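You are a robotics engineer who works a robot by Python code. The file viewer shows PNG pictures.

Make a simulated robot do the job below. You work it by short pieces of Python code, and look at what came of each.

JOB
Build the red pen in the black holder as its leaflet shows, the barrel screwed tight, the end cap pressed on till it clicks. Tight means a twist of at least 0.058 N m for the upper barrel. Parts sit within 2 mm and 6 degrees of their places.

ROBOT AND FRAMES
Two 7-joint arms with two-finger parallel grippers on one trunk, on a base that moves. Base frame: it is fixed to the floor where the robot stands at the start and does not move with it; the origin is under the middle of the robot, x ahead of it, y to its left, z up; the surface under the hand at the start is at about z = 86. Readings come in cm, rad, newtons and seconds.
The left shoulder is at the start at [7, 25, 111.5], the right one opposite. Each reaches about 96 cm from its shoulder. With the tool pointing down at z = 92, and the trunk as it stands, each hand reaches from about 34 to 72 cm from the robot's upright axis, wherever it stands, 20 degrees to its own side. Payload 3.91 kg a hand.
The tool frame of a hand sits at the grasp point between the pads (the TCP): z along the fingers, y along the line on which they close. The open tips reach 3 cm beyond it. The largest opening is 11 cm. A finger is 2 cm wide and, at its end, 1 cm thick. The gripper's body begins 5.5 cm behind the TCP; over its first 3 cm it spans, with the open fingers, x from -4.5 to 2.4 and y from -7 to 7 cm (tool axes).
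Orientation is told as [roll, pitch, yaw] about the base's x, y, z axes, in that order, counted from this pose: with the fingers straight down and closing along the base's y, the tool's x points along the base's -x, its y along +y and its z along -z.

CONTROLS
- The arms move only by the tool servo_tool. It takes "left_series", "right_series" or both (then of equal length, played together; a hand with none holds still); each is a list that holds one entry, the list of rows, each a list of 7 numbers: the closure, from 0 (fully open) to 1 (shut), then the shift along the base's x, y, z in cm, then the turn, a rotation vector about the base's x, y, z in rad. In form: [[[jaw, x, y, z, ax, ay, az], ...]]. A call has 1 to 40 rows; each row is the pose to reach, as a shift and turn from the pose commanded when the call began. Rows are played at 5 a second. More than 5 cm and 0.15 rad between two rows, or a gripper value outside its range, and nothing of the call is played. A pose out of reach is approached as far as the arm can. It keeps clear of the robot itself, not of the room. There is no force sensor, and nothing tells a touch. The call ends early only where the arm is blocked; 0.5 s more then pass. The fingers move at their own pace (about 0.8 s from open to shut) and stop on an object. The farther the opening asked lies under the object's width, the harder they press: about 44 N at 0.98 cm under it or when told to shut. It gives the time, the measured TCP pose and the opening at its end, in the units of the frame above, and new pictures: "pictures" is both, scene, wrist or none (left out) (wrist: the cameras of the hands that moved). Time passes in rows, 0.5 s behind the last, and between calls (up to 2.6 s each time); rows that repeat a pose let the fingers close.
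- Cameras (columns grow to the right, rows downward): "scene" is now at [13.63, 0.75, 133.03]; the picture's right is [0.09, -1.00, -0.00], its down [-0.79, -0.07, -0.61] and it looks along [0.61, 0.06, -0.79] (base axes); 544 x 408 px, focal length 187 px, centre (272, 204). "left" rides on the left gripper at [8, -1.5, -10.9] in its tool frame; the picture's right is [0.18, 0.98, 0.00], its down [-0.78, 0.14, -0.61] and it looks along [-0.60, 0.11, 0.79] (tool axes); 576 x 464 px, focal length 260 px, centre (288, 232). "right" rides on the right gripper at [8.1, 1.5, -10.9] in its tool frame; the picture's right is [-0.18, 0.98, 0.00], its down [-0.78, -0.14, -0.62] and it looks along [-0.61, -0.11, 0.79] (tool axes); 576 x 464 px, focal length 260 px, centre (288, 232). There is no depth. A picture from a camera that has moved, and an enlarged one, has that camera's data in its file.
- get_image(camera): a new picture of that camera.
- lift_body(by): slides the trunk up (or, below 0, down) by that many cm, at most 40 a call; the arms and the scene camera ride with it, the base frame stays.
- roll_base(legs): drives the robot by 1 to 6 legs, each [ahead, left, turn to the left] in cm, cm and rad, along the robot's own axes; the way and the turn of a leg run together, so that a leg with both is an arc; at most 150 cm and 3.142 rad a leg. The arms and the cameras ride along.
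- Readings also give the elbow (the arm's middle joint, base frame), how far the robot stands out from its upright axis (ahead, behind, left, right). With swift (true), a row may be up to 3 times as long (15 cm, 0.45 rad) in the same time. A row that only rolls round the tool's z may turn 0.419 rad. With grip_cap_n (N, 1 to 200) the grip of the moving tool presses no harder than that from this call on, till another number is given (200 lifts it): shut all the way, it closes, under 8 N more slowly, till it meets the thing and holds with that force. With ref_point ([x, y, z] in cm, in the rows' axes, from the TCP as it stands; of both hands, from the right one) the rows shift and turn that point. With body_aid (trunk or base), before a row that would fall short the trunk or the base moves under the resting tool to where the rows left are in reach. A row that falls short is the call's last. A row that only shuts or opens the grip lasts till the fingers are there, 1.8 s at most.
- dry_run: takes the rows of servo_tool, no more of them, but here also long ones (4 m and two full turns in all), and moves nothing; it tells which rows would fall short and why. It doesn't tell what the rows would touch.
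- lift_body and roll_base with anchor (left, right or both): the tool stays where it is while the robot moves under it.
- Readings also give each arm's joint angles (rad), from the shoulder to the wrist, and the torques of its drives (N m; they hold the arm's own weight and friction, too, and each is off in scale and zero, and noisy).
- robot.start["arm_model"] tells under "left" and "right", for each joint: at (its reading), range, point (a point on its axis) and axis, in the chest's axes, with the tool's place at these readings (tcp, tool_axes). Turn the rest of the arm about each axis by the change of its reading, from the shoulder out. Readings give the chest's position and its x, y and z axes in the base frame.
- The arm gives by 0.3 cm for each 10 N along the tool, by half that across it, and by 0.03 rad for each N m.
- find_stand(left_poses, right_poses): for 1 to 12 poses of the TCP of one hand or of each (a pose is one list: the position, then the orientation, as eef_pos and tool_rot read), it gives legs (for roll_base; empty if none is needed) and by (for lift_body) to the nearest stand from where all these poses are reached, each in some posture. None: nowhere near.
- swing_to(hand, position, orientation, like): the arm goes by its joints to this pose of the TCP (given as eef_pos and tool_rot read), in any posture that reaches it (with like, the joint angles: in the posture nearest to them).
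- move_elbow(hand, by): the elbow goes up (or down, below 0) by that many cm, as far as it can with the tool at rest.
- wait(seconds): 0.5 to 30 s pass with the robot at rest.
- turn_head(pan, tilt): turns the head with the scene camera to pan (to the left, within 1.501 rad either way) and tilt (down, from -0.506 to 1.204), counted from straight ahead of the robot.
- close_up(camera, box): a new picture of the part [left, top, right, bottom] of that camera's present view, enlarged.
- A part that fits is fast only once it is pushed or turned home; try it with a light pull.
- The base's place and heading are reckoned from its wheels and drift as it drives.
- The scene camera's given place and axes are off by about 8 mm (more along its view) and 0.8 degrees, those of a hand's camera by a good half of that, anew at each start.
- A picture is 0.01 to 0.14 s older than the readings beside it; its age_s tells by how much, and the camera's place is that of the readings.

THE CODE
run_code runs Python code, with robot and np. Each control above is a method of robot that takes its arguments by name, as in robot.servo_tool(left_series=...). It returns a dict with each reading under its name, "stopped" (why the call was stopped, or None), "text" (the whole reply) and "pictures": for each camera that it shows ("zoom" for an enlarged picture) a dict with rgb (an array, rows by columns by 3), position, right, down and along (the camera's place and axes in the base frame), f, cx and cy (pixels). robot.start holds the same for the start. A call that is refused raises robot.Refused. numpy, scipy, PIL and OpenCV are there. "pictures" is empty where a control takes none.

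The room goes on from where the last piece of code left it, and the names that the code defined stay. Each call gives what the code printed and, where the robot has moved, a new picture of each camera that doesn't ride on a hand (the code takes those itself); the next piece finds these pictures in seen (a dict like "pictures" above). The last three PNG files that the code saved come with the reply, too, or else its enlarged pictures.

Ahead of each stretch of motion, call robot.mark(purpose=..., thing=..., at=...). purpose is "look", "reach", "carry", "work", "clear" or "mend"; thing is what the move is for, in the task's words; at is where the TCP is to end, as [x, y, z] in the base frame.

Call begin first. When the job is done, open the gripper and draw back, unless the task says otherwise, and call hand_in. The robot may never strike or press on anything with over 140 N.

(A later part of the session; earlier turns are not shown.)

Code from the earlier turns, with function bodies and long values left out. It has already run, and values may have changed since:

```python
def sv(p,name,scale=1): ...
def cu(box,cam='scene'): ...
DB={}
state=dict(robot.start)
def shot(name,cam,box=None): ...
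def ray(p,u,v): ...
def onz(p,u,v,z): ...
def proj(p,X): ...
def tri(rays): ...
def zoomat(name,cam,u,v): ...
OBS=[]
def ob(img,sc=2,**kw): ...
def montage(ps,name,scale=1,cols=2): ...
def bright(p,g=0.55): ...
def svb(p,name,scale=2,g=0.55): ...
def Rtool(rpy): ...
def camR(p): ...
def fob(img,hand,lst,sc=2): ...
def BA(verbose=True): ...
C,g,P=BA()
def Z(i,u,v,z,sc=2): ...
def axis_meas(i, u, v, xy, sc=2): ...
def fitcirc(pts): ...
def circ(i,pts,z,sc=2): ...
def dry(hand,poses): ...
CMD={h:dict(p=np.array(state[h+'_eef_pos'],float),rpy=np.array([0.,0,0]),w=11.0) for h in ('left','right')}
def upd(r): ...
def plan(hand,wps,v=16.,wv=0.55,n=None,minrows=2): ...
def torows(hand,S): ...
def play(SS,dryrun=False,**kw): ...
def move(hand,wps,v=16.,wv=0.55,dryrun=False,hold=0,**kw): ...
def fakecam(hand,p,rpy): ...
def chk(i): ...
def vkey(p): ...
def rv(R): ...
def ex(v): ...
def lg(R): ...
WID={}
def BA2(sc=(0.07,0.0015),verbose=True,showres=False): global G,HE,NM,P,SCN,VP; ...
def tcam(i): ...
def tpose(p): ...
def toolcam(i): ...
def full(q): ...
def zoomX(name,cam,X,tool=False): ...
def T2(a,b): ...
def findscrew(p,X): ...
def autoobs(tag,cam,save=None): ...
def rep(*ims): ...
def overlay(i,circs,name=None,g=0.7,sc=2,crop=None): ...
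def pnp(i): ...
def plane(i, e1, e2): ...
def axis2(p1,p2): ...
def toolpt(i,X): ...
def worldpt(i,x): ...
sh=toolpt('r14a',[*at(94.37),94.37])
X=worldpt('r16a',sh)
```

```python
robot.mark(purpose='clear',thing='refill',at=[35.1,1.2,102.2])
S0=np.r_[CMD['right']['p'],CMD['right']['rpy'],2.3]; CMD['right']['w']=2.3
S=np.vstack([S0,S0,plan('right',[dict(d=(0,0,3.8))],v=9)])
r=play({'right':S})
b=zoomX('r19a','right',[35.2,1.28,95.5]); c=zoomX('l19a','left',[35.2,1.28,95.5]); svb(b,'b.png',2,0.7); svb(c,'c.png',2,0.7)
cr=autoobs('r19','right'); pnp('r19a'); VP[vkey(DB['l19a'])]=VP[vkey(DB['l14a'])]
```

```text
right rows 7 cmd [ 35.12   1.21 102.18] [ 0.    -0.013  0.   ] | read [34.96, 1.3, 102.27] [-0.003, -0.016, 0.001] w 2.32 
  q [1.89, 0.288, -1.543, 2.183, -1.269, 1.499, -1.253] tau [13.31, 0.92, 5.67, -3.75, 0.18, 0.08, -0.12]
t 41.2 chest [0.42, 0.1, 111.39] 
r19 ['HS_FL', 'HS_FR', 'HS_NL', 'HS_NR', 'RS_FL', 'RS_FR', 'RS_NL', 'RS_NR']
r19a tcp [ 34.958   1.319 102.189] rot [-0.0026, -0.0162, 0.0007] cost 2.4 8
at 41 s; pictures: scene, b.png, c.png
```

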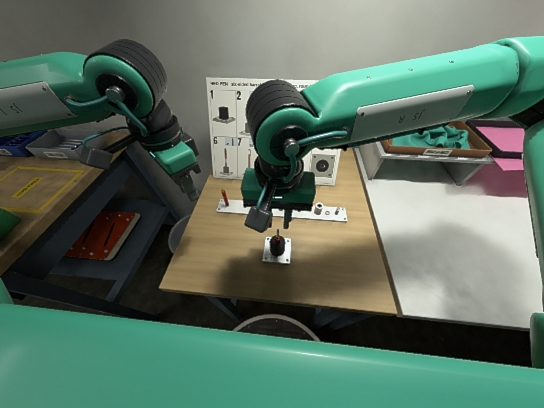

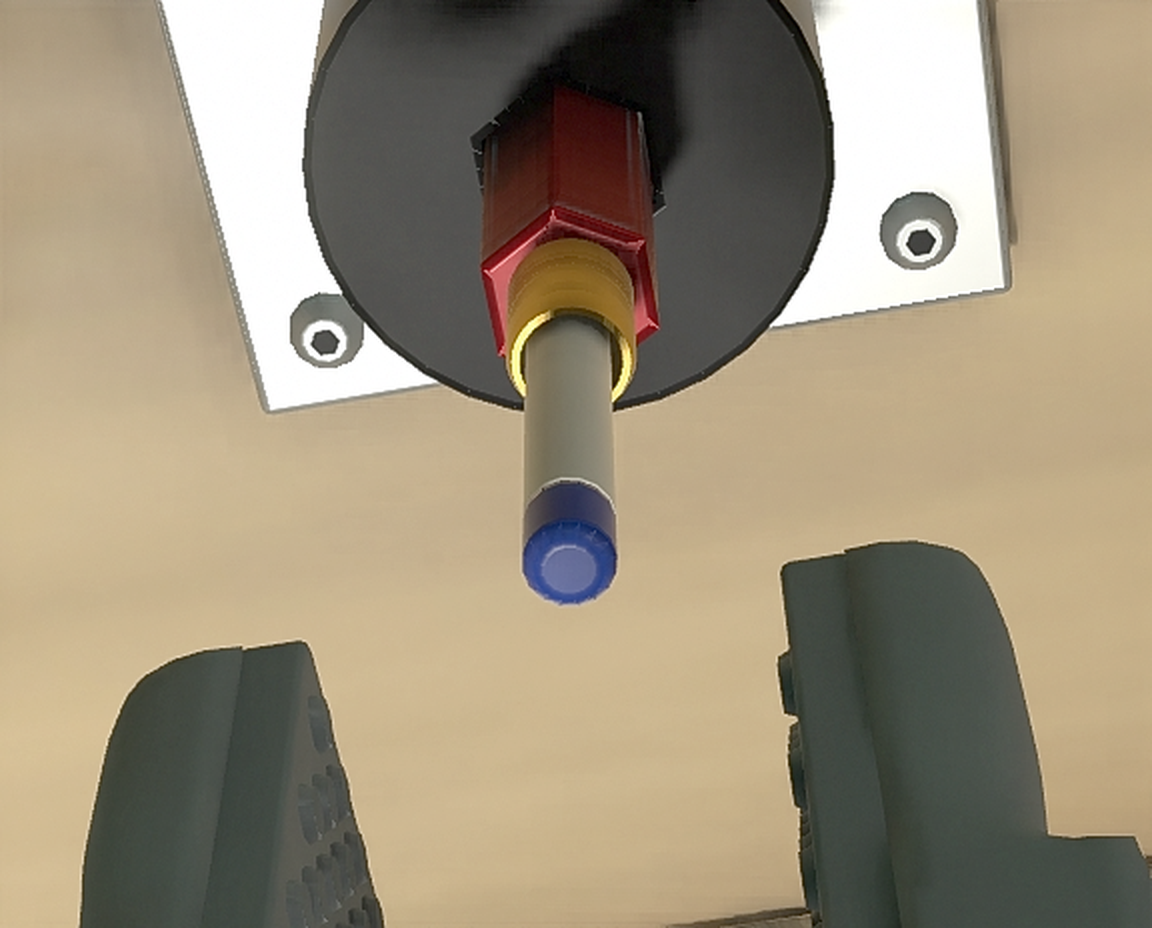

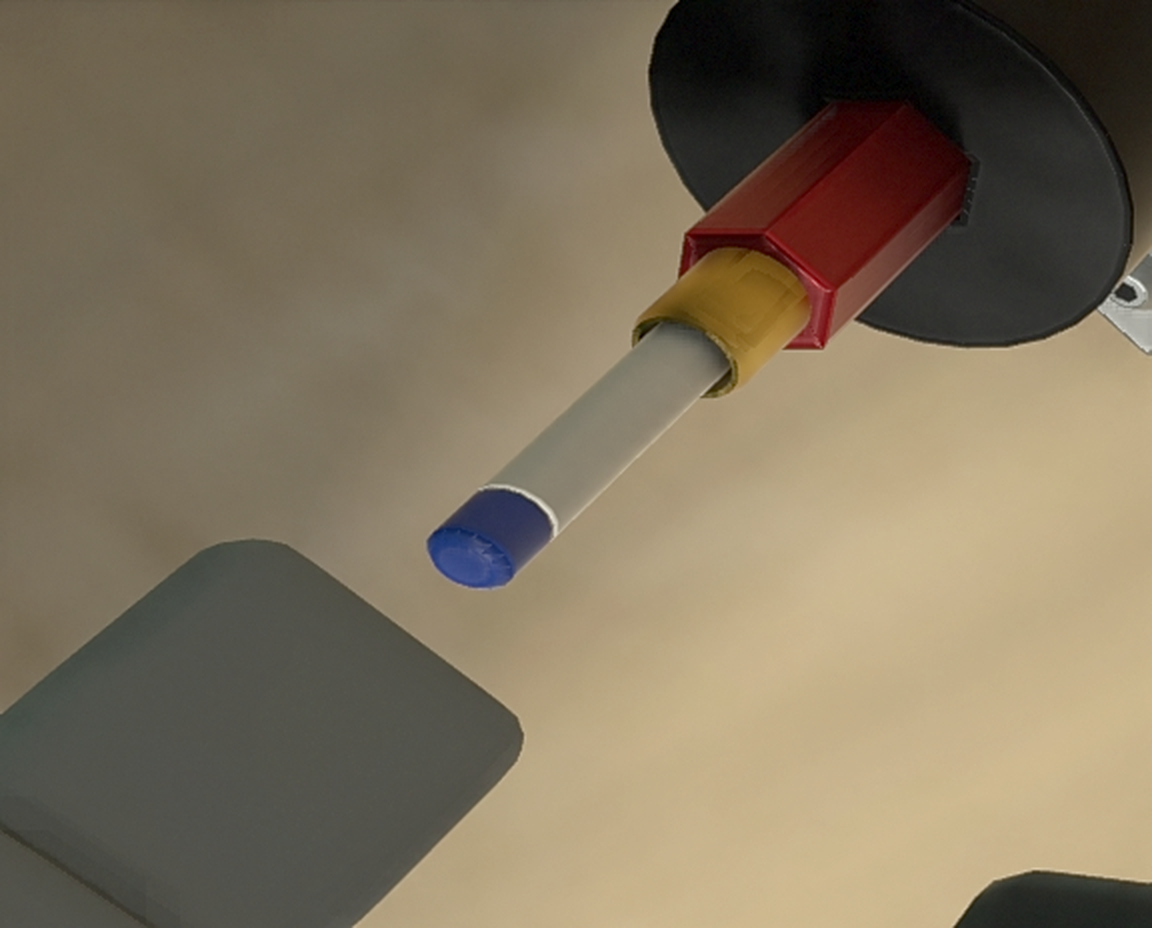

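```python
RFH=T2(('r19a',568,569),('l19a',463,566)); print(RFH,'bore',T2(('r19a',571,366),('l19a',685,357)))
robot.mark(purpose='reach',thing='ring',at=[47.99,-12.56,91.8])
r=move('right',[dict(p=(41,-5,102.0),rpy=(0,0,-0.7),w=2.4),dict(p=(47.6,-12.2,97.0),rpy=(0,0,-1.5)),dict(p=(48.08,-12.62,91.8),rpy=(0,0,-np.pi/2),v=7)],wv=0.7)
a=zoomX('r20a','right',P['RING']); svb(a,'a.png',2,0.7)
cr=autoobs('r20','right'); pnp('r20a')
```

```text
(array([35.223,  1.246, 96.777]), 0.007) bore (array([35.239,  1.279, 93.998]), 0.014)
right rows 20 cmd [ 48.08 -12.62  91.8 ] [ 0.     0.    -1.571] | read [48.04, -12.74, 91.81] [-0.001, 0.001, -1.575] w 2.32 
  q [1.806, 0.656, -1.859, 2.079, -1.475, 1.358, -0.182] tau [14.24, -0.69, 5.61, -2.74, 0.18, -0.04, -0.1]
t 45.8 chest [0.37, 0.04, 111.54] 
r20 ['HS_FR', 'RS_NR']
r20a tcp [ 48.022 -12.686  91.899] rot [-0.0009, 0.0008, -1.5737] cost 1.9 2
at 46 s; pictures: scene, a.png
```

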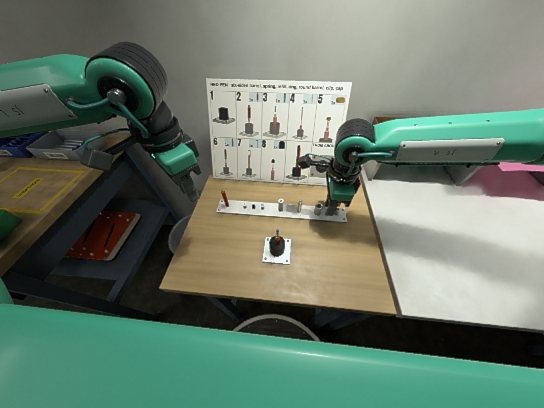

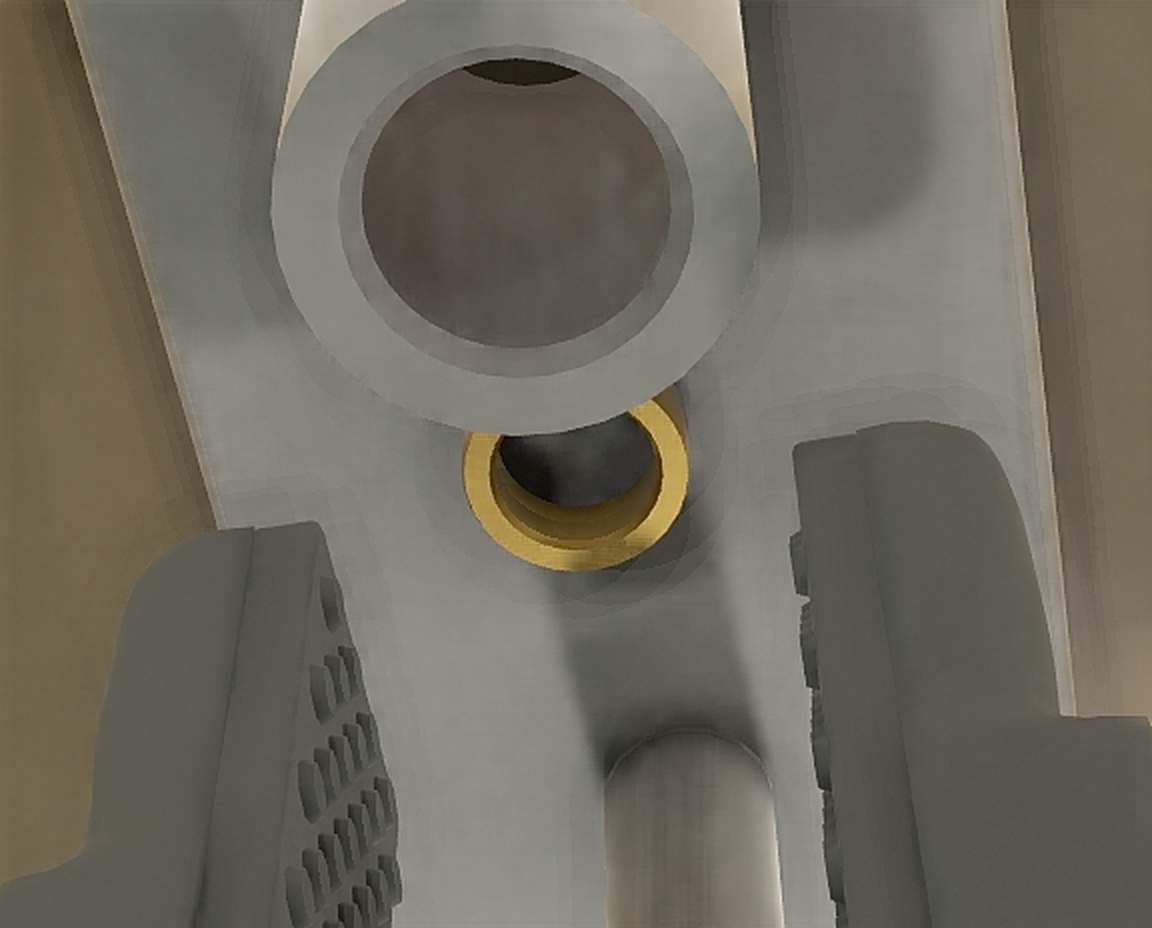

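```python
def circ3(i,pts,z):
    c,r_=circ(i,pts,z); return c,round(r_,3)
po=[(462,470),(470,432),(497,540),(575,572),(650,543),(689,468),(672,413)]
for z in (87.2,87.25,87.3): print(z,circ3('r20a',po,z))
c,_=circ('r20a',po,87.24); u,v=proj(tcam('r20a'),[*c,87.24]); OBS.append(('r20a','RING',u,v))
fob('r20a','right',[(1,-1,319,520),(1,1,792,445)]); WID[('right',state['t'])]=2.4
BA2(verbose=False); rep('r20a'); print({n:P[n].round(3).tolist() for n in ('RING','LBH','HOLE','RS_NR','HS_NR')},HE['right'][0],HE['left'][0],G)
# plate height from the ring's lower inner edge and the post's foot
for z in (86.7,86.8,86.9):
    print(z,'ring inner bottom',np.linalg.norm(Z('r20a',582,507,z)[:2]-P['RING'][:2]),'post foot',np.linalg.norm(Z('r20a',690,728,z)[:2]-P['RP'][:2]))
print('post radius',axis_meas('r20a',605,850,P['RP'][:2]),axis_meas('r20a',778,850,P['RP'][:2]))
print('ring inner top',circ3('r20a',[(490,468),(663,468),(576,549),(520,532),(635,528)],P['RING'][2]))
```

```text
87.2 (array([ 47.979, -12.601]), np.float64(0.655))
87.25 (array([ 47.984, -12.574]), np.float64(0.653))
87.3 (array([ 47.989, -12.547]), np.float64(0.651))
r20a tcp [ 48.024 -12.691  91.89 ] rot [-0.0009, 0.0001, -1.5738]
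{'RING': [47.986, -12.569, 87.256], 'LBH': [35.205, 1.267, 93.974], 'HOLE': [35.239, 1.263, 90.766], 'RS_NR': [46.515, -17.45, 87.099], 'HS_NR': [32.533, -1.431, 87.094]} [  8.751   1.488 -11.215] [  7.824  -1.955 -10.76 ] [0.962 2.998 0.087]
86.7 ring inner bottom 0.5558813693124158 post foot 0.460599825328056
86.8 ring inner bottom 0.4992122442735802 post foot 0.5271638798180401
86.9 ring inner bottom 0.44257763034842285 post foot 0.5937376783054952
post radius (-0.552, 87.358) (0.519, 87.454)
ring inner top (array([ 47.986, -12.591]), np.float64(0.497))
at 46 s; pictures: none, as the robot has not moved
```

```python
robot.mark(purpose='reach',thing='ring',at=[47.99,-12.58,89.87])
r=move('right',[dict(d=(-0.04,0.11,-2.0),w=2.0)],v=4)
cr=autoobs('r21','right'); a=zoomX('r21a','right',[0,0,3],True); pnp('r21a'); svb(a,'a.png',2,0.7)
```

```text
right rows 5 cmd [ 48.04 -12.51  89.8 ] [ 0.     0.    -1.571] | read [47.91, -12.49, 89.93] [0.003, -0.002, -1.574] w 2.0 
  q [1.794, 0.644, -1.894, 2.082, -1.511, 1.323, -0.166] tau [14.07, -0.55, 5.55, -2.26, 0.02, -0.16, -0.14]
t 47.2 chest [0.42, 0.06, 111.21] 
r21 ['RS_NR']
r21a tcp [ 47.921 -12.475  89.894] rot [0.0034, -0.0018, -1.5742] cost 0.1 1
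at 47 s; pictures: scene, a.png
```

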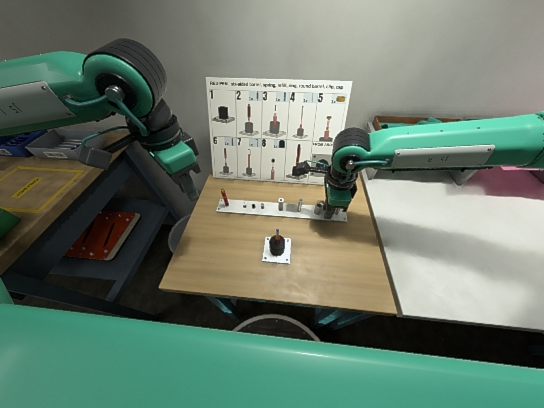

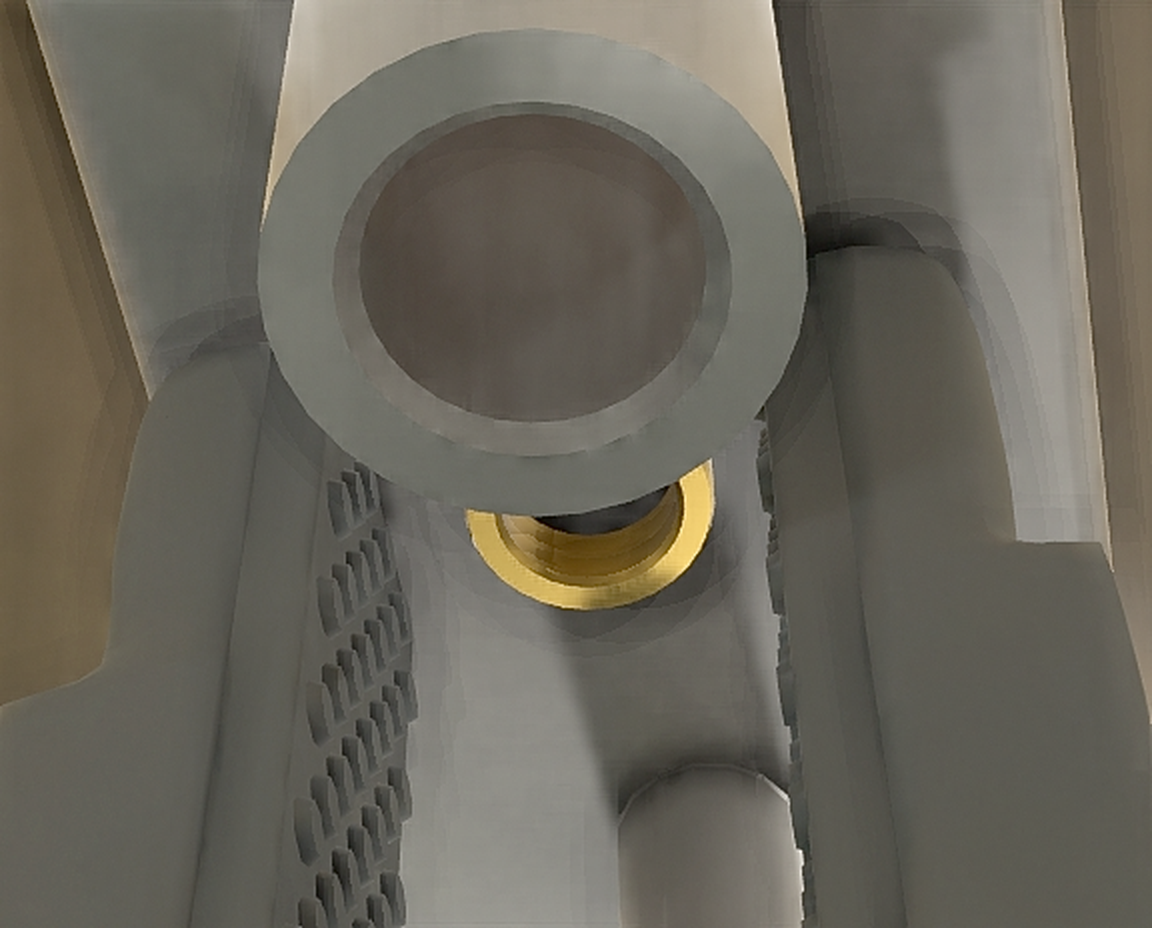

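```python
robot.mark(purpose='reach',thing='ring',at=[47.93,-12.48,89.89])
E=np.r_[CMD['right']['p'],CMD['right']['rpy'],0.0]
r=play({'right':np.array([E])},grip_cap_n=10)
a=zoomX('r22a','right',[0,0,3],True); svb(a,'a.png',2,0.7)
if 1.1<r['right_gripper_width']<1.45:
    robot.mark(purpose='carry',thing='ring',at=[35.15,1.26,100.6])
    c=CMD['right']['p']
    r=move('right',[dict(p=(c[0],c[1],94.2),v=8),dict(p=(45.5,-10,99.5),yaw=-1.15),dict(p=(36.5,0.0,103),yaw=-0.1),dict(p=(35.19,1.19,102),yaw=0,v=7),dict(p=(35.19,1.19,100.6),v=4)],wv=0.7)
    b=zoomX('r23a','right',[0,0,3],True); svb(b,'b.png',2,0.7)
    c=zoomX('l23a','left',[35.2,1.28,96]); svb(c,'c.png',2,0.7)
    cr=autoobs('l23','left')+autoobs('r23','right'); pnp('r23a'); pnp('l23a')
```

```text
right rows 1 cmd [ 48.04 -12.51  89.8 ] [ 0.     0.    -1.571] | read [47.92, -12.49, 89.94] [-0.001, -0.003, -1.574] w 1.14 
  q [1.794, 0.644, -1.892, 2.08, -1.508, 1.325, -0.168] tau [14.89, -0.51, 5.85, -2.48, 0.14, -0.07, -0.1]
t 48.3 chest [0.42, 0.07, 111.21] 
right rows 23 cmd [ 35.19   1.19 100.6 ] [0. 0. 0.] | read [35.16, 1.27, 100.74] [-0.004, 0.0, -0.005] w 1.14 
  q [1.866, 0.286, -1.571, 2.183, -1.292, 1.48, -1.251] tau [13.13, 1.88, 5.51, -3.76, 0.11, -0.07, -0.22]
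t 53.2 chest [0.44, 0.03, 111.5] 
l23 ['HS_FL', 'HS_FR', 'HS_NL', 'HS_NR', 'RS_NL']
r23 ['HS_FL', 'HS_FR', 'HS_NL', 'HS_NR', 'RS_FL', 'RS_FR', 'RS_NL', 'RS_NR']
r23a tcp [ 35.091   1.361 100.719] rot [-0.0036, 0.0016, -0.0058] cost 0.7 8
l23a tcp [ 39.596  20.92  104.453] rot [-0.0034, 0.0037, -0.6988] cost 1.2 5
at 53 s; pictures: scene, a.png, b.png, c.png
```

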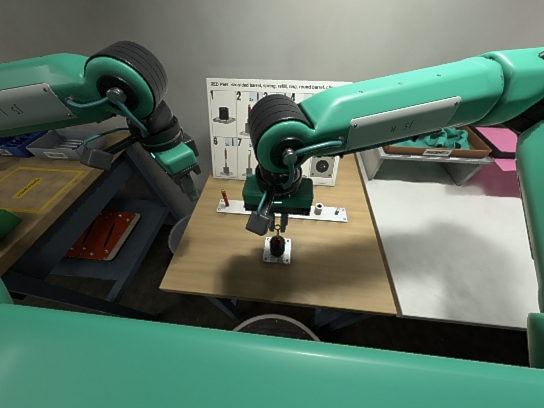

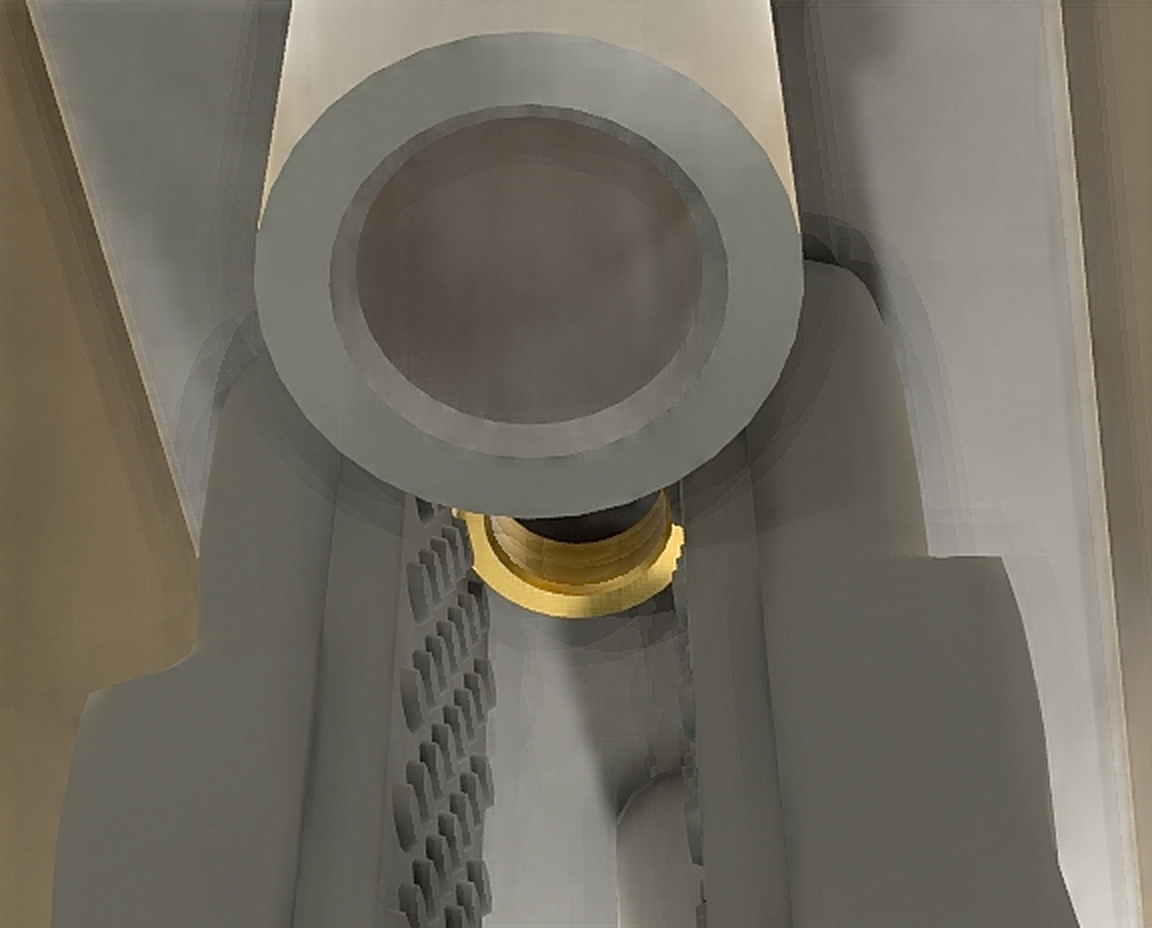

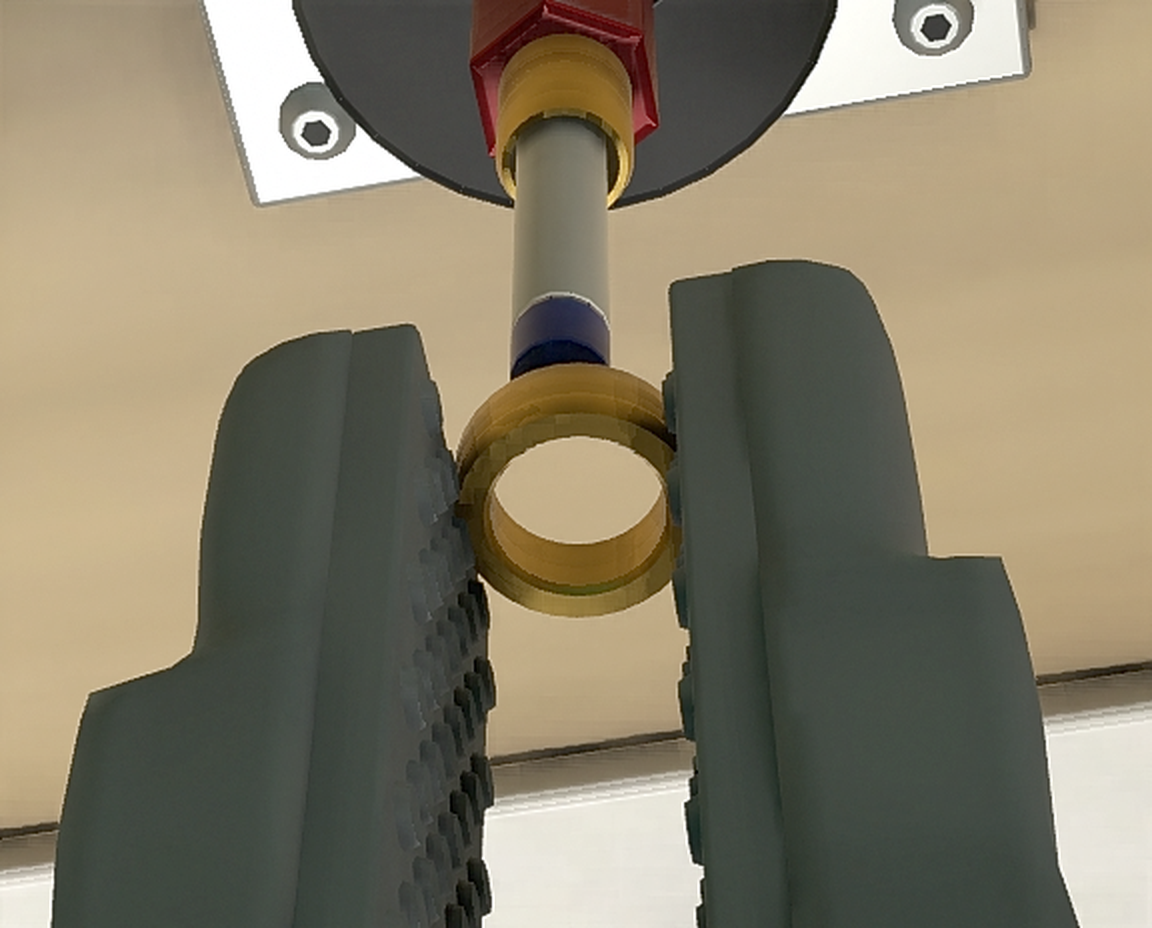

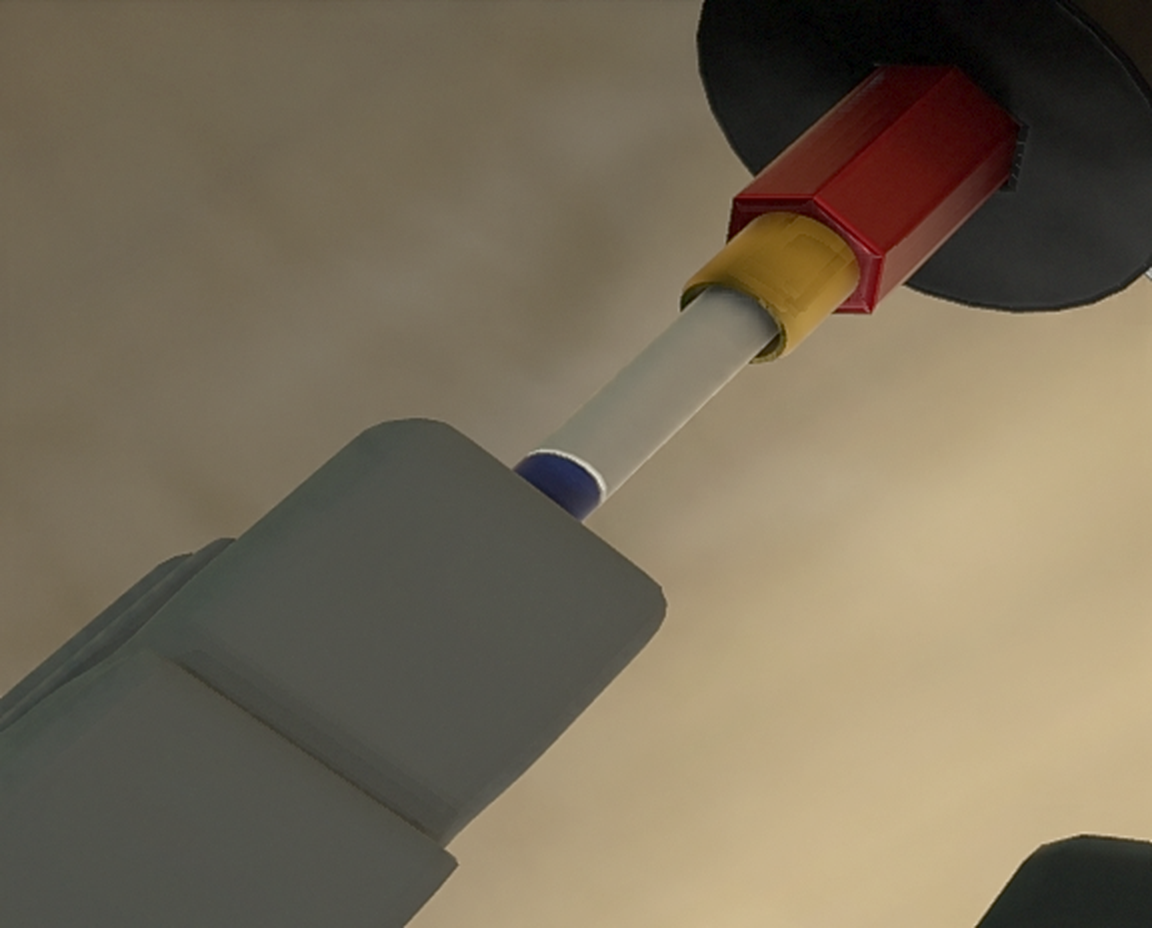

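```python
def tcirc(i,pts,z): return fitcirc([onz(toolcam(i),u/2,v/2,z) for u,v in pts])
pts=[(577,617),(520,604),(640,600),(483,573),(577,412),(510,430),(650,427),(670,575)]
for z in (2.58,2.64,2.70): print(z,tcirc('r23a',pts,z))
c,_=tcirc('r23a',pts,2.64); ringT=np.array([*c,2.64]); ringB=np.array([*c,3.11])
Xt,Xb=worldpt('r23a',ringT),worldpt('r23a',ringB); print(Xt,Xb)
print('thread',T2(('r23a',565,173),('l23a',733,321)))
LBH=T2(('r23a',565,173),('l23a',733,321))[0]
montage([overlay('r23a',[(Xt,0.65),(Xb,0.65),(Xb,0.46),(LBH,0.41)],sc=3,crop=((Xt+LBH)/2+[0,0,0.3],420)),overlay('l23a',[(LBH,0.41)],sc=3,crop=(LBH,420))],'a.png')
```

```text
2.58 (array([-0.085,  0.004]), np.float64(0.6351486728517857))
2.64 (array([-0.123, -0.003]), np.float64(0.6379111897949001))
2.7 (array([-0.162, -0.009]), np.float64(0.6406737067380156))
[35.21   1.348 98.078] [35.209  1.346 97.608]
thread (array([35.248,  1.269, 93.98 ]), 0.03)
at 53 s; pictures: a.png
```

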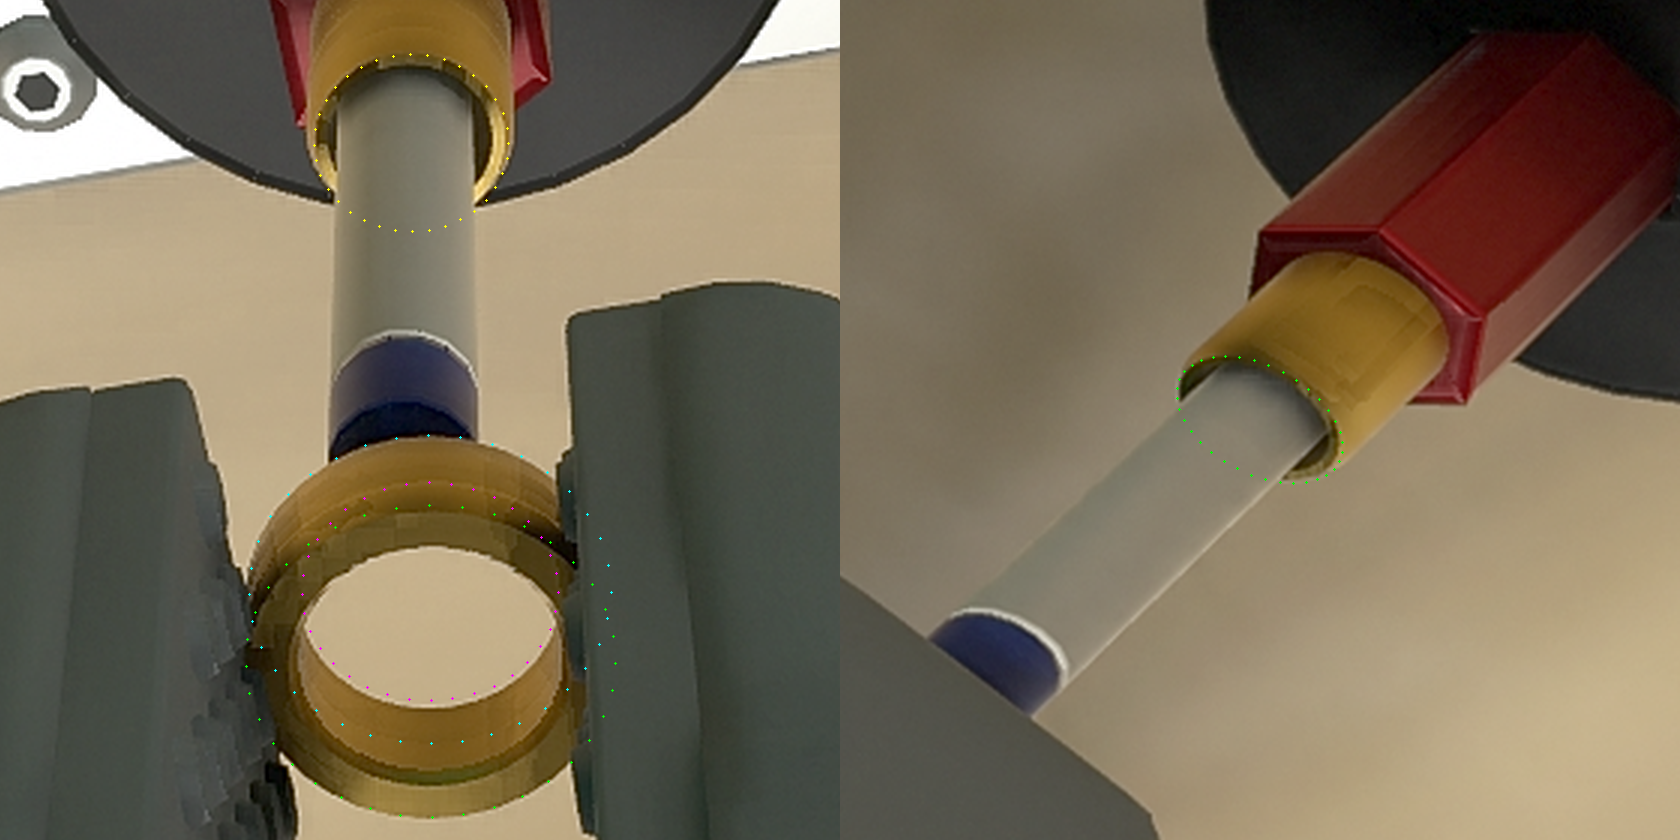

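```python
robot.mark(purpose='carry',thing='ring',at=[35.13,1.28,97.45])
r=move('right',[dict(d=(0.03,-0.08,-0.6),v=2),dict(d=(0,0,-2.65),v=3.5)])
b=zoomX('r24a','right',[0,0,3],True); c=zoomX('l24a','left',[35.2,1.28,95])
cr=autoobs('r24','right'); pnp('r24a'); VP[vkey(DB['l24a'])]=VP[vkey(DB['l23a'])]
Xt,Xb=worldpt('r24a',ringT),worldpt('r24a',ringB); print(Xt,Xb,LBH)
montage([overlay('r24a',[(Xt,0.65),(Xb,0.65),(Xb,0.46),(LBH,0.41)],sc=3,crop=(Xt,350)),overlay('l24a',[(LBH,0.41)],sc=3,crop=(LBH,350))],'a.png')
```

```text
right rows 8 cmd [35.22  1.11 97.35] [0. 0. 0.] | read [35.2, 1.2, 97.34] [-0.004, 0.0, -0.005] w 1.14 
  q [1.822, 0.283, -1.635, 2.204, -1.372, 1.438, -1.236] tau [12.89, 0.98, 4.71, -2.77, -0.02, -0.02, -0.04]
t 55.1 chest [0.44, 0.02, 111.53] 
r24 ['HS_FL', 'HS_NL', 'HS_NR', 'RS_FL', 'RS_FR', 'RS_NL', 'RS_NR']
r24a tcp [35.139  1.154 97.271] rot [-0.0032, 0.0018, -0.0054] cost 7.2 7
[35.257  1.142 94.63 ] [35.256  1.141 94.16 ] [35.248  1.269 93.98 ]
at 55 s; pictures: scene, a.png
```

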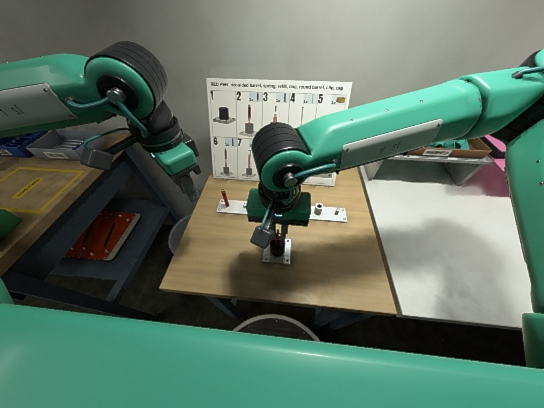

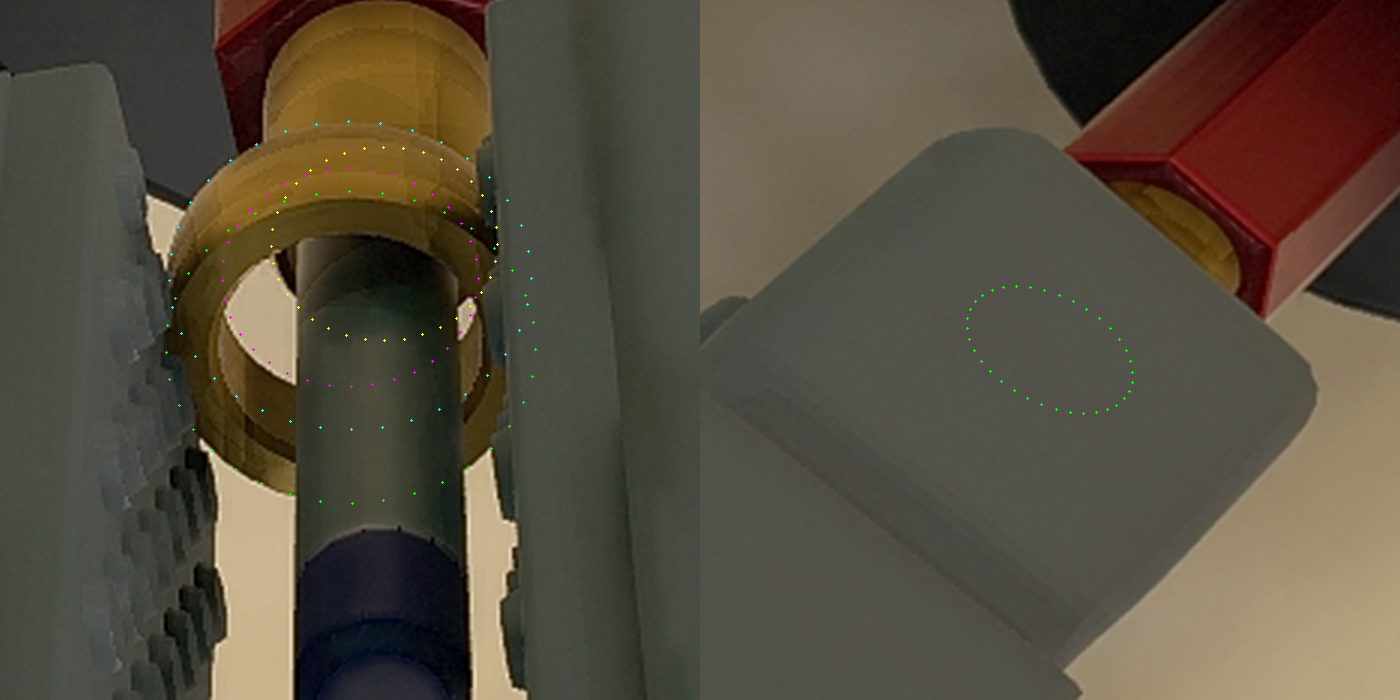

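```python
r=move('right',[dict(d=(-0.01,0.135,-0.06),v=1)])
b=zoomX('r25a','right',[0,0,3],True); c=zoomX('l25a','left',[35.2,1.28,95])
cr=autoobs('r25','right'); pnp('r25a'); VP[vkey(DB['l25a'])]=VP[vkey(DB['l23a'])]
Xt,Xb=worldpt('r25a',ringT),worldpt('r25a',ringB); print(Xt,Xb,LBH)
montage([overlay('r25a',[(Xt,0.65),(Xb,0.65),(Xb,0.46),(LBH,0.41)],sc=3,crop=(Xt,350)),overlay('l25a',[(LBH,0.41)],sc=3,crop=(LBH,350))],'a.png')
```

```text
right rows 3 cmd [35.21   1.245 97.29 ] [0. 0. 0.] | read [35.02, 1.28, 97.35] [-0.004, 0.0, -0.005] w 1.14 
  q [1.822, 0.279, -1.634, 2.204, -1.37, 1.438, -1.232] tau [13.5, 0.83, 5.13, -2.67, 0.11, -0.15, -0.1]
t 55.8 chest [0.43, 0.02, 111.53] 
r25 ['HS_FL', 'HS_NL', 'HS_NR', 'RS_FL', 'RS_FR', 'RS_NL', 'RS_NR']
r25a tcp [35.027  1.273 97.297] rot [-0.0036, 0.0008, -0.0057] cost 5.4 7
[35.148  1.26  94.657] [35.148  1.258 94.187] [35.248  1.269 93.98 ]
at 56 s; pictures: scene, a.png
```

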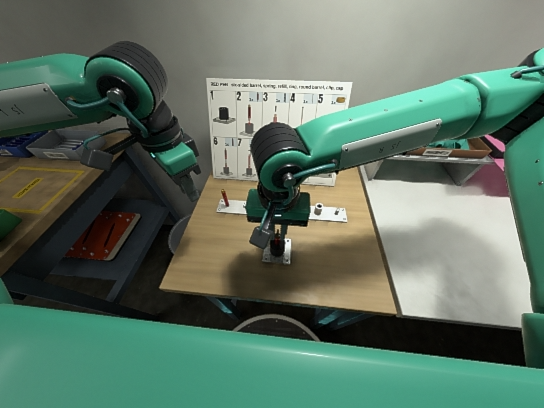

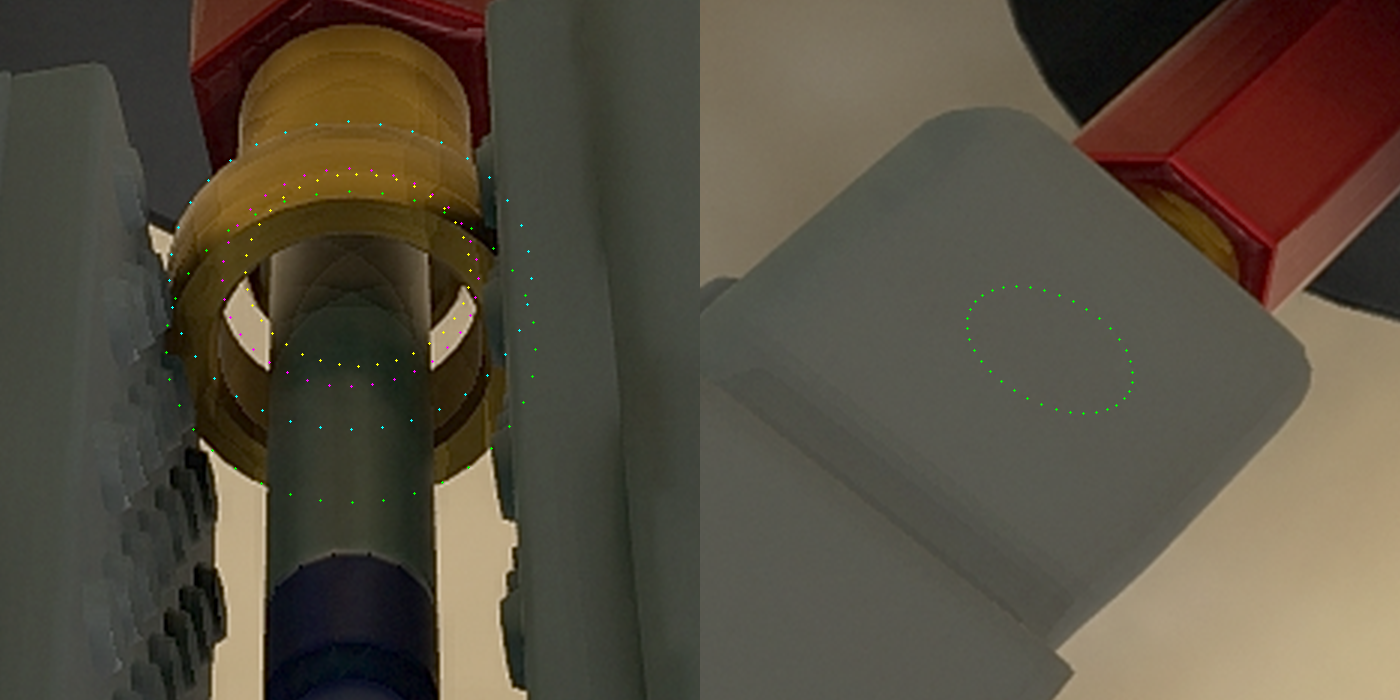

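```python
r=move('right',[dict(d=(0.04,0.0,-0.1),v=0.6),dict(d=(0.0,0.0,-0.35),v=0.8)])
b=zoomX('r26a','right',[0,0,3],True); c=zoomX('l26a','left',[35.2,1.28,95])
cr=autoobs('r26','right'); pnp('r26a'); VP[vkey(DB['l26a'])]=VP[vkey(DB['l23a'])]
Xt,Xb=worldpt('r26a',ringT),worldpt('r26a',ringB); print(Xt,Xb,LBH)
montage([overlay('r26a',[(Xt,0.65),(Xb,0.65),(Xb,0.46),(LBH,0.41)],sc=3,crop=(Xt,350)),overlay('l26a',[(LBH,0.41)],sc=3,crop=(LBH,350))],'a.png')
```

```text
right rows 6 cmd [35.25   1.245 96.84 ] [0. 0. 0.] | read [35.05, 1.22, 96.87] [-0.004, 0.0, -0.005] w 1.14 
  q [1.813, 0.279, -1.642, 2.203, -1.382, 1.435, -1.234] tau [13.19, 0.83, 4.72, -2.99, -0.02, 0.0, -0.15]
t 57.1 chest [0.44, 0.02, 111.53] 
r26 ['HS_FL', 'HS_NL', 'HS_NR', 'RS_FL', 'RS_FR', 'RS_NL', 'RS_NR']
r26a tcp [35.192  1.235 96.849] rot [-0.0035, 0.0015, -0.0054] cost 9.3 7
[35.311  1.223 94.208] [35.31   1.221 93.738] [35.248  1.269 93.98 ]
at 57 s; pictures: scene, a.png
```

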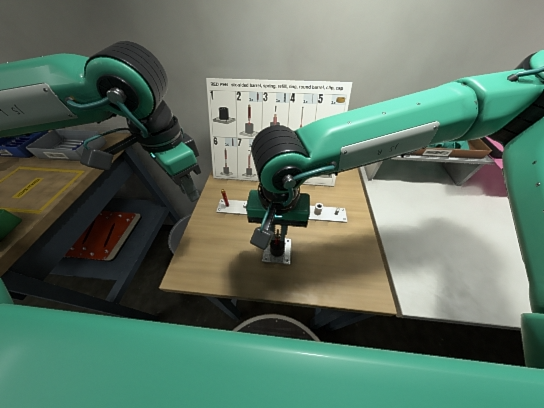

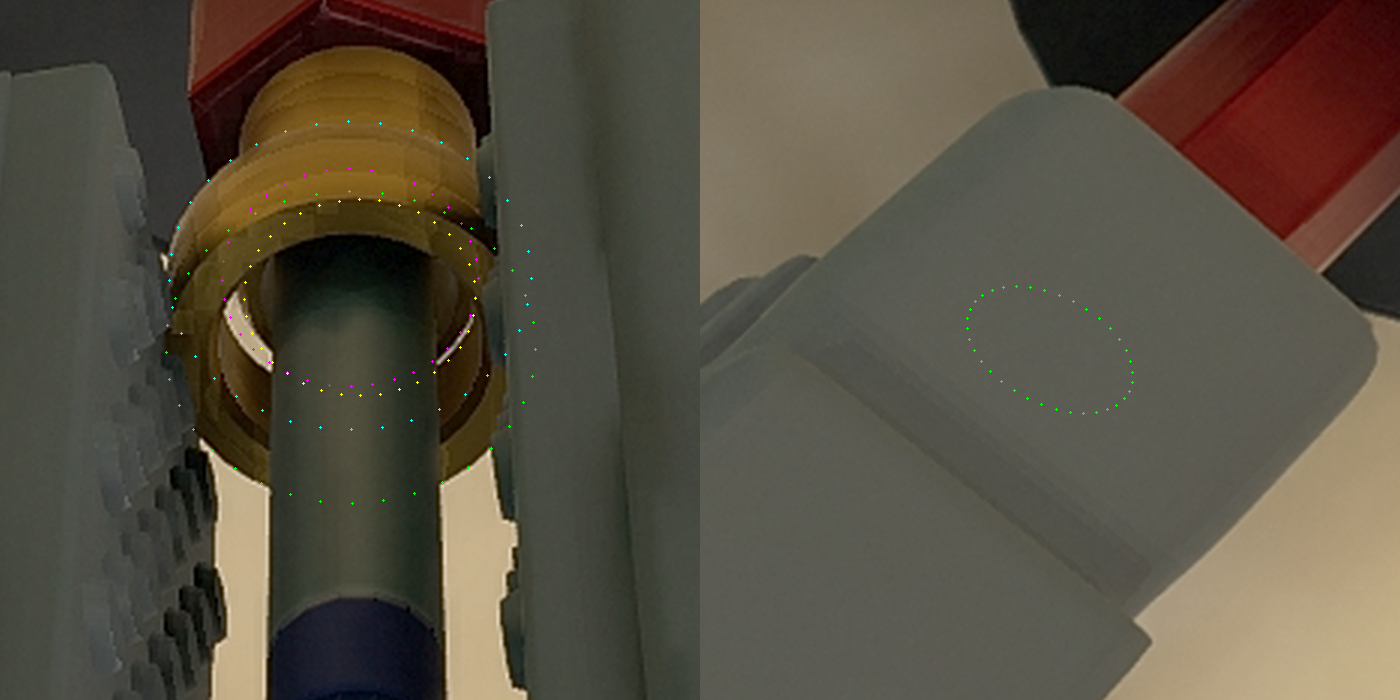

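```python
robot.mark(purpose='carry',thing='ring',at=[35.15,1.26,96.13])
r=move('right',[dict(d=(-0.04,0.02,-0.70),v=1.2)])
b=zoomX('r27a','right',[0,0,3],True)
cr=autoobs('r27','right'); pnp('r27a')
Xt,Xb=worldpt('r27a',ringT),worldpt('r27a',ringB); print(Xt,Xb,LBH)
overlay('r27a',[(Xt,0.65),(LBH,0.41)],'a.png',sc=3,crop=(Xt,350))
```

```text
right rows 5 cmd [35.21   1.265 96.14 ] [0. 0. 0.] | read [35.22, 1.4, 96.18] [-0.004, 0.002, -0.005] w 1.14 
  q [1.805, 0.274, -1.653, 2.203, -1.398, 1.428, -1.23] tau [13.3, 1.78, 4.78, -2.49, 0.05, -0.13, -0.11]
t 58.2 chest [0.43, 0.02, 111.53] 
r27 ['HS_FL', 'HS_NL', 'HS_NR', 'RS_FL', 'RS_NL', 'RS_NR']
r27a tcp [35.202  1.36  96.175] rot [-0.0043, 0.002, -0.006] cost 1.5 6
[35.319  1.345 93.535] [35.318  1.343 93.065] [35.248  1.269 93.98 ]
at 58 s; pictures: scene, a.png
```

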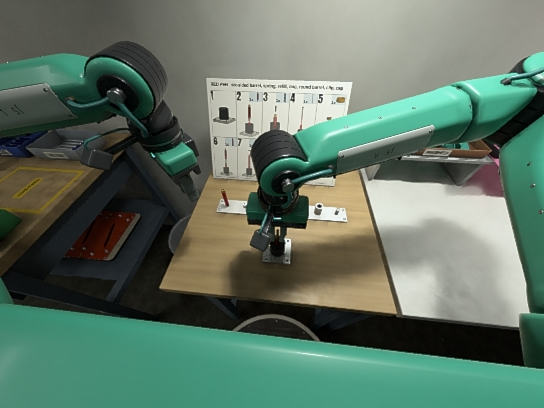

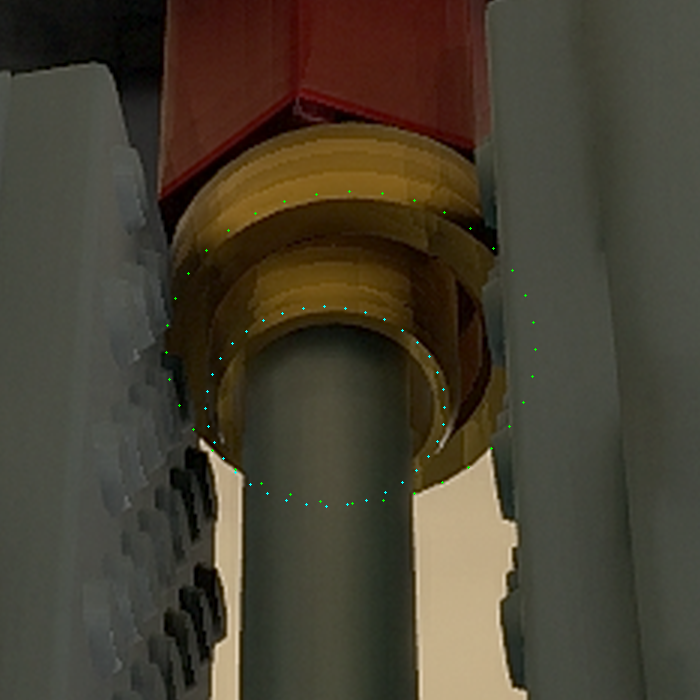

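```python
robot.mark(purpose='clear',thing='ring',at=[35.15,1.26,101])
S0=np.r_[CMD['right']['p'],CMD['right']['rpy'],2.6]; CMD['right']['w']=2.6
S=np.vstack([S0,S0,plan('right',[dict(d=(0,0,5))],v=10)])
r=play({'right':S})
b=zoomX('r28a','right',[35.2,1.28,95]); c=zoomX('l28a','left',[35.2,1.28,95]); svb(c,'c.png',2,0.7); svb(b,'b.png',2,0.7)
cr=autoobs('r28','right'); pnp('r28a'); VP[vkey(DB['l28a'])]=VP[vkey(DB['l23a'])]
```

```text
right rows 7 cmd [ 35.21    1.265 101.14 ] [0. 0. 0.] | read [35.04, 1.37, 101.08] [-0.006, 0.002, 0.004] w 2.55 
  q [1.876, 0.286, -1.573, 2.18, -1.279, 1.478, -1.265] tau [13.63, 1.82, 5.05, -3.76, 0.2, 0.09, -0.21]
t 60.2 chest [0.44, 0.02, 111.55] 
r28 ['HS_FL', 'HS_FR', 'HS_NL', 'HS_NR', 'RS_FL', 'RS_FR', 'RS_NL', 'RS_NR']
r28a tcp [ 35.13    1.369 101.085] rot [-0.0049, 0.0033, 0.0027] cost 2.5 8
at 60 s; pictures: scene, c.png, b.png
```

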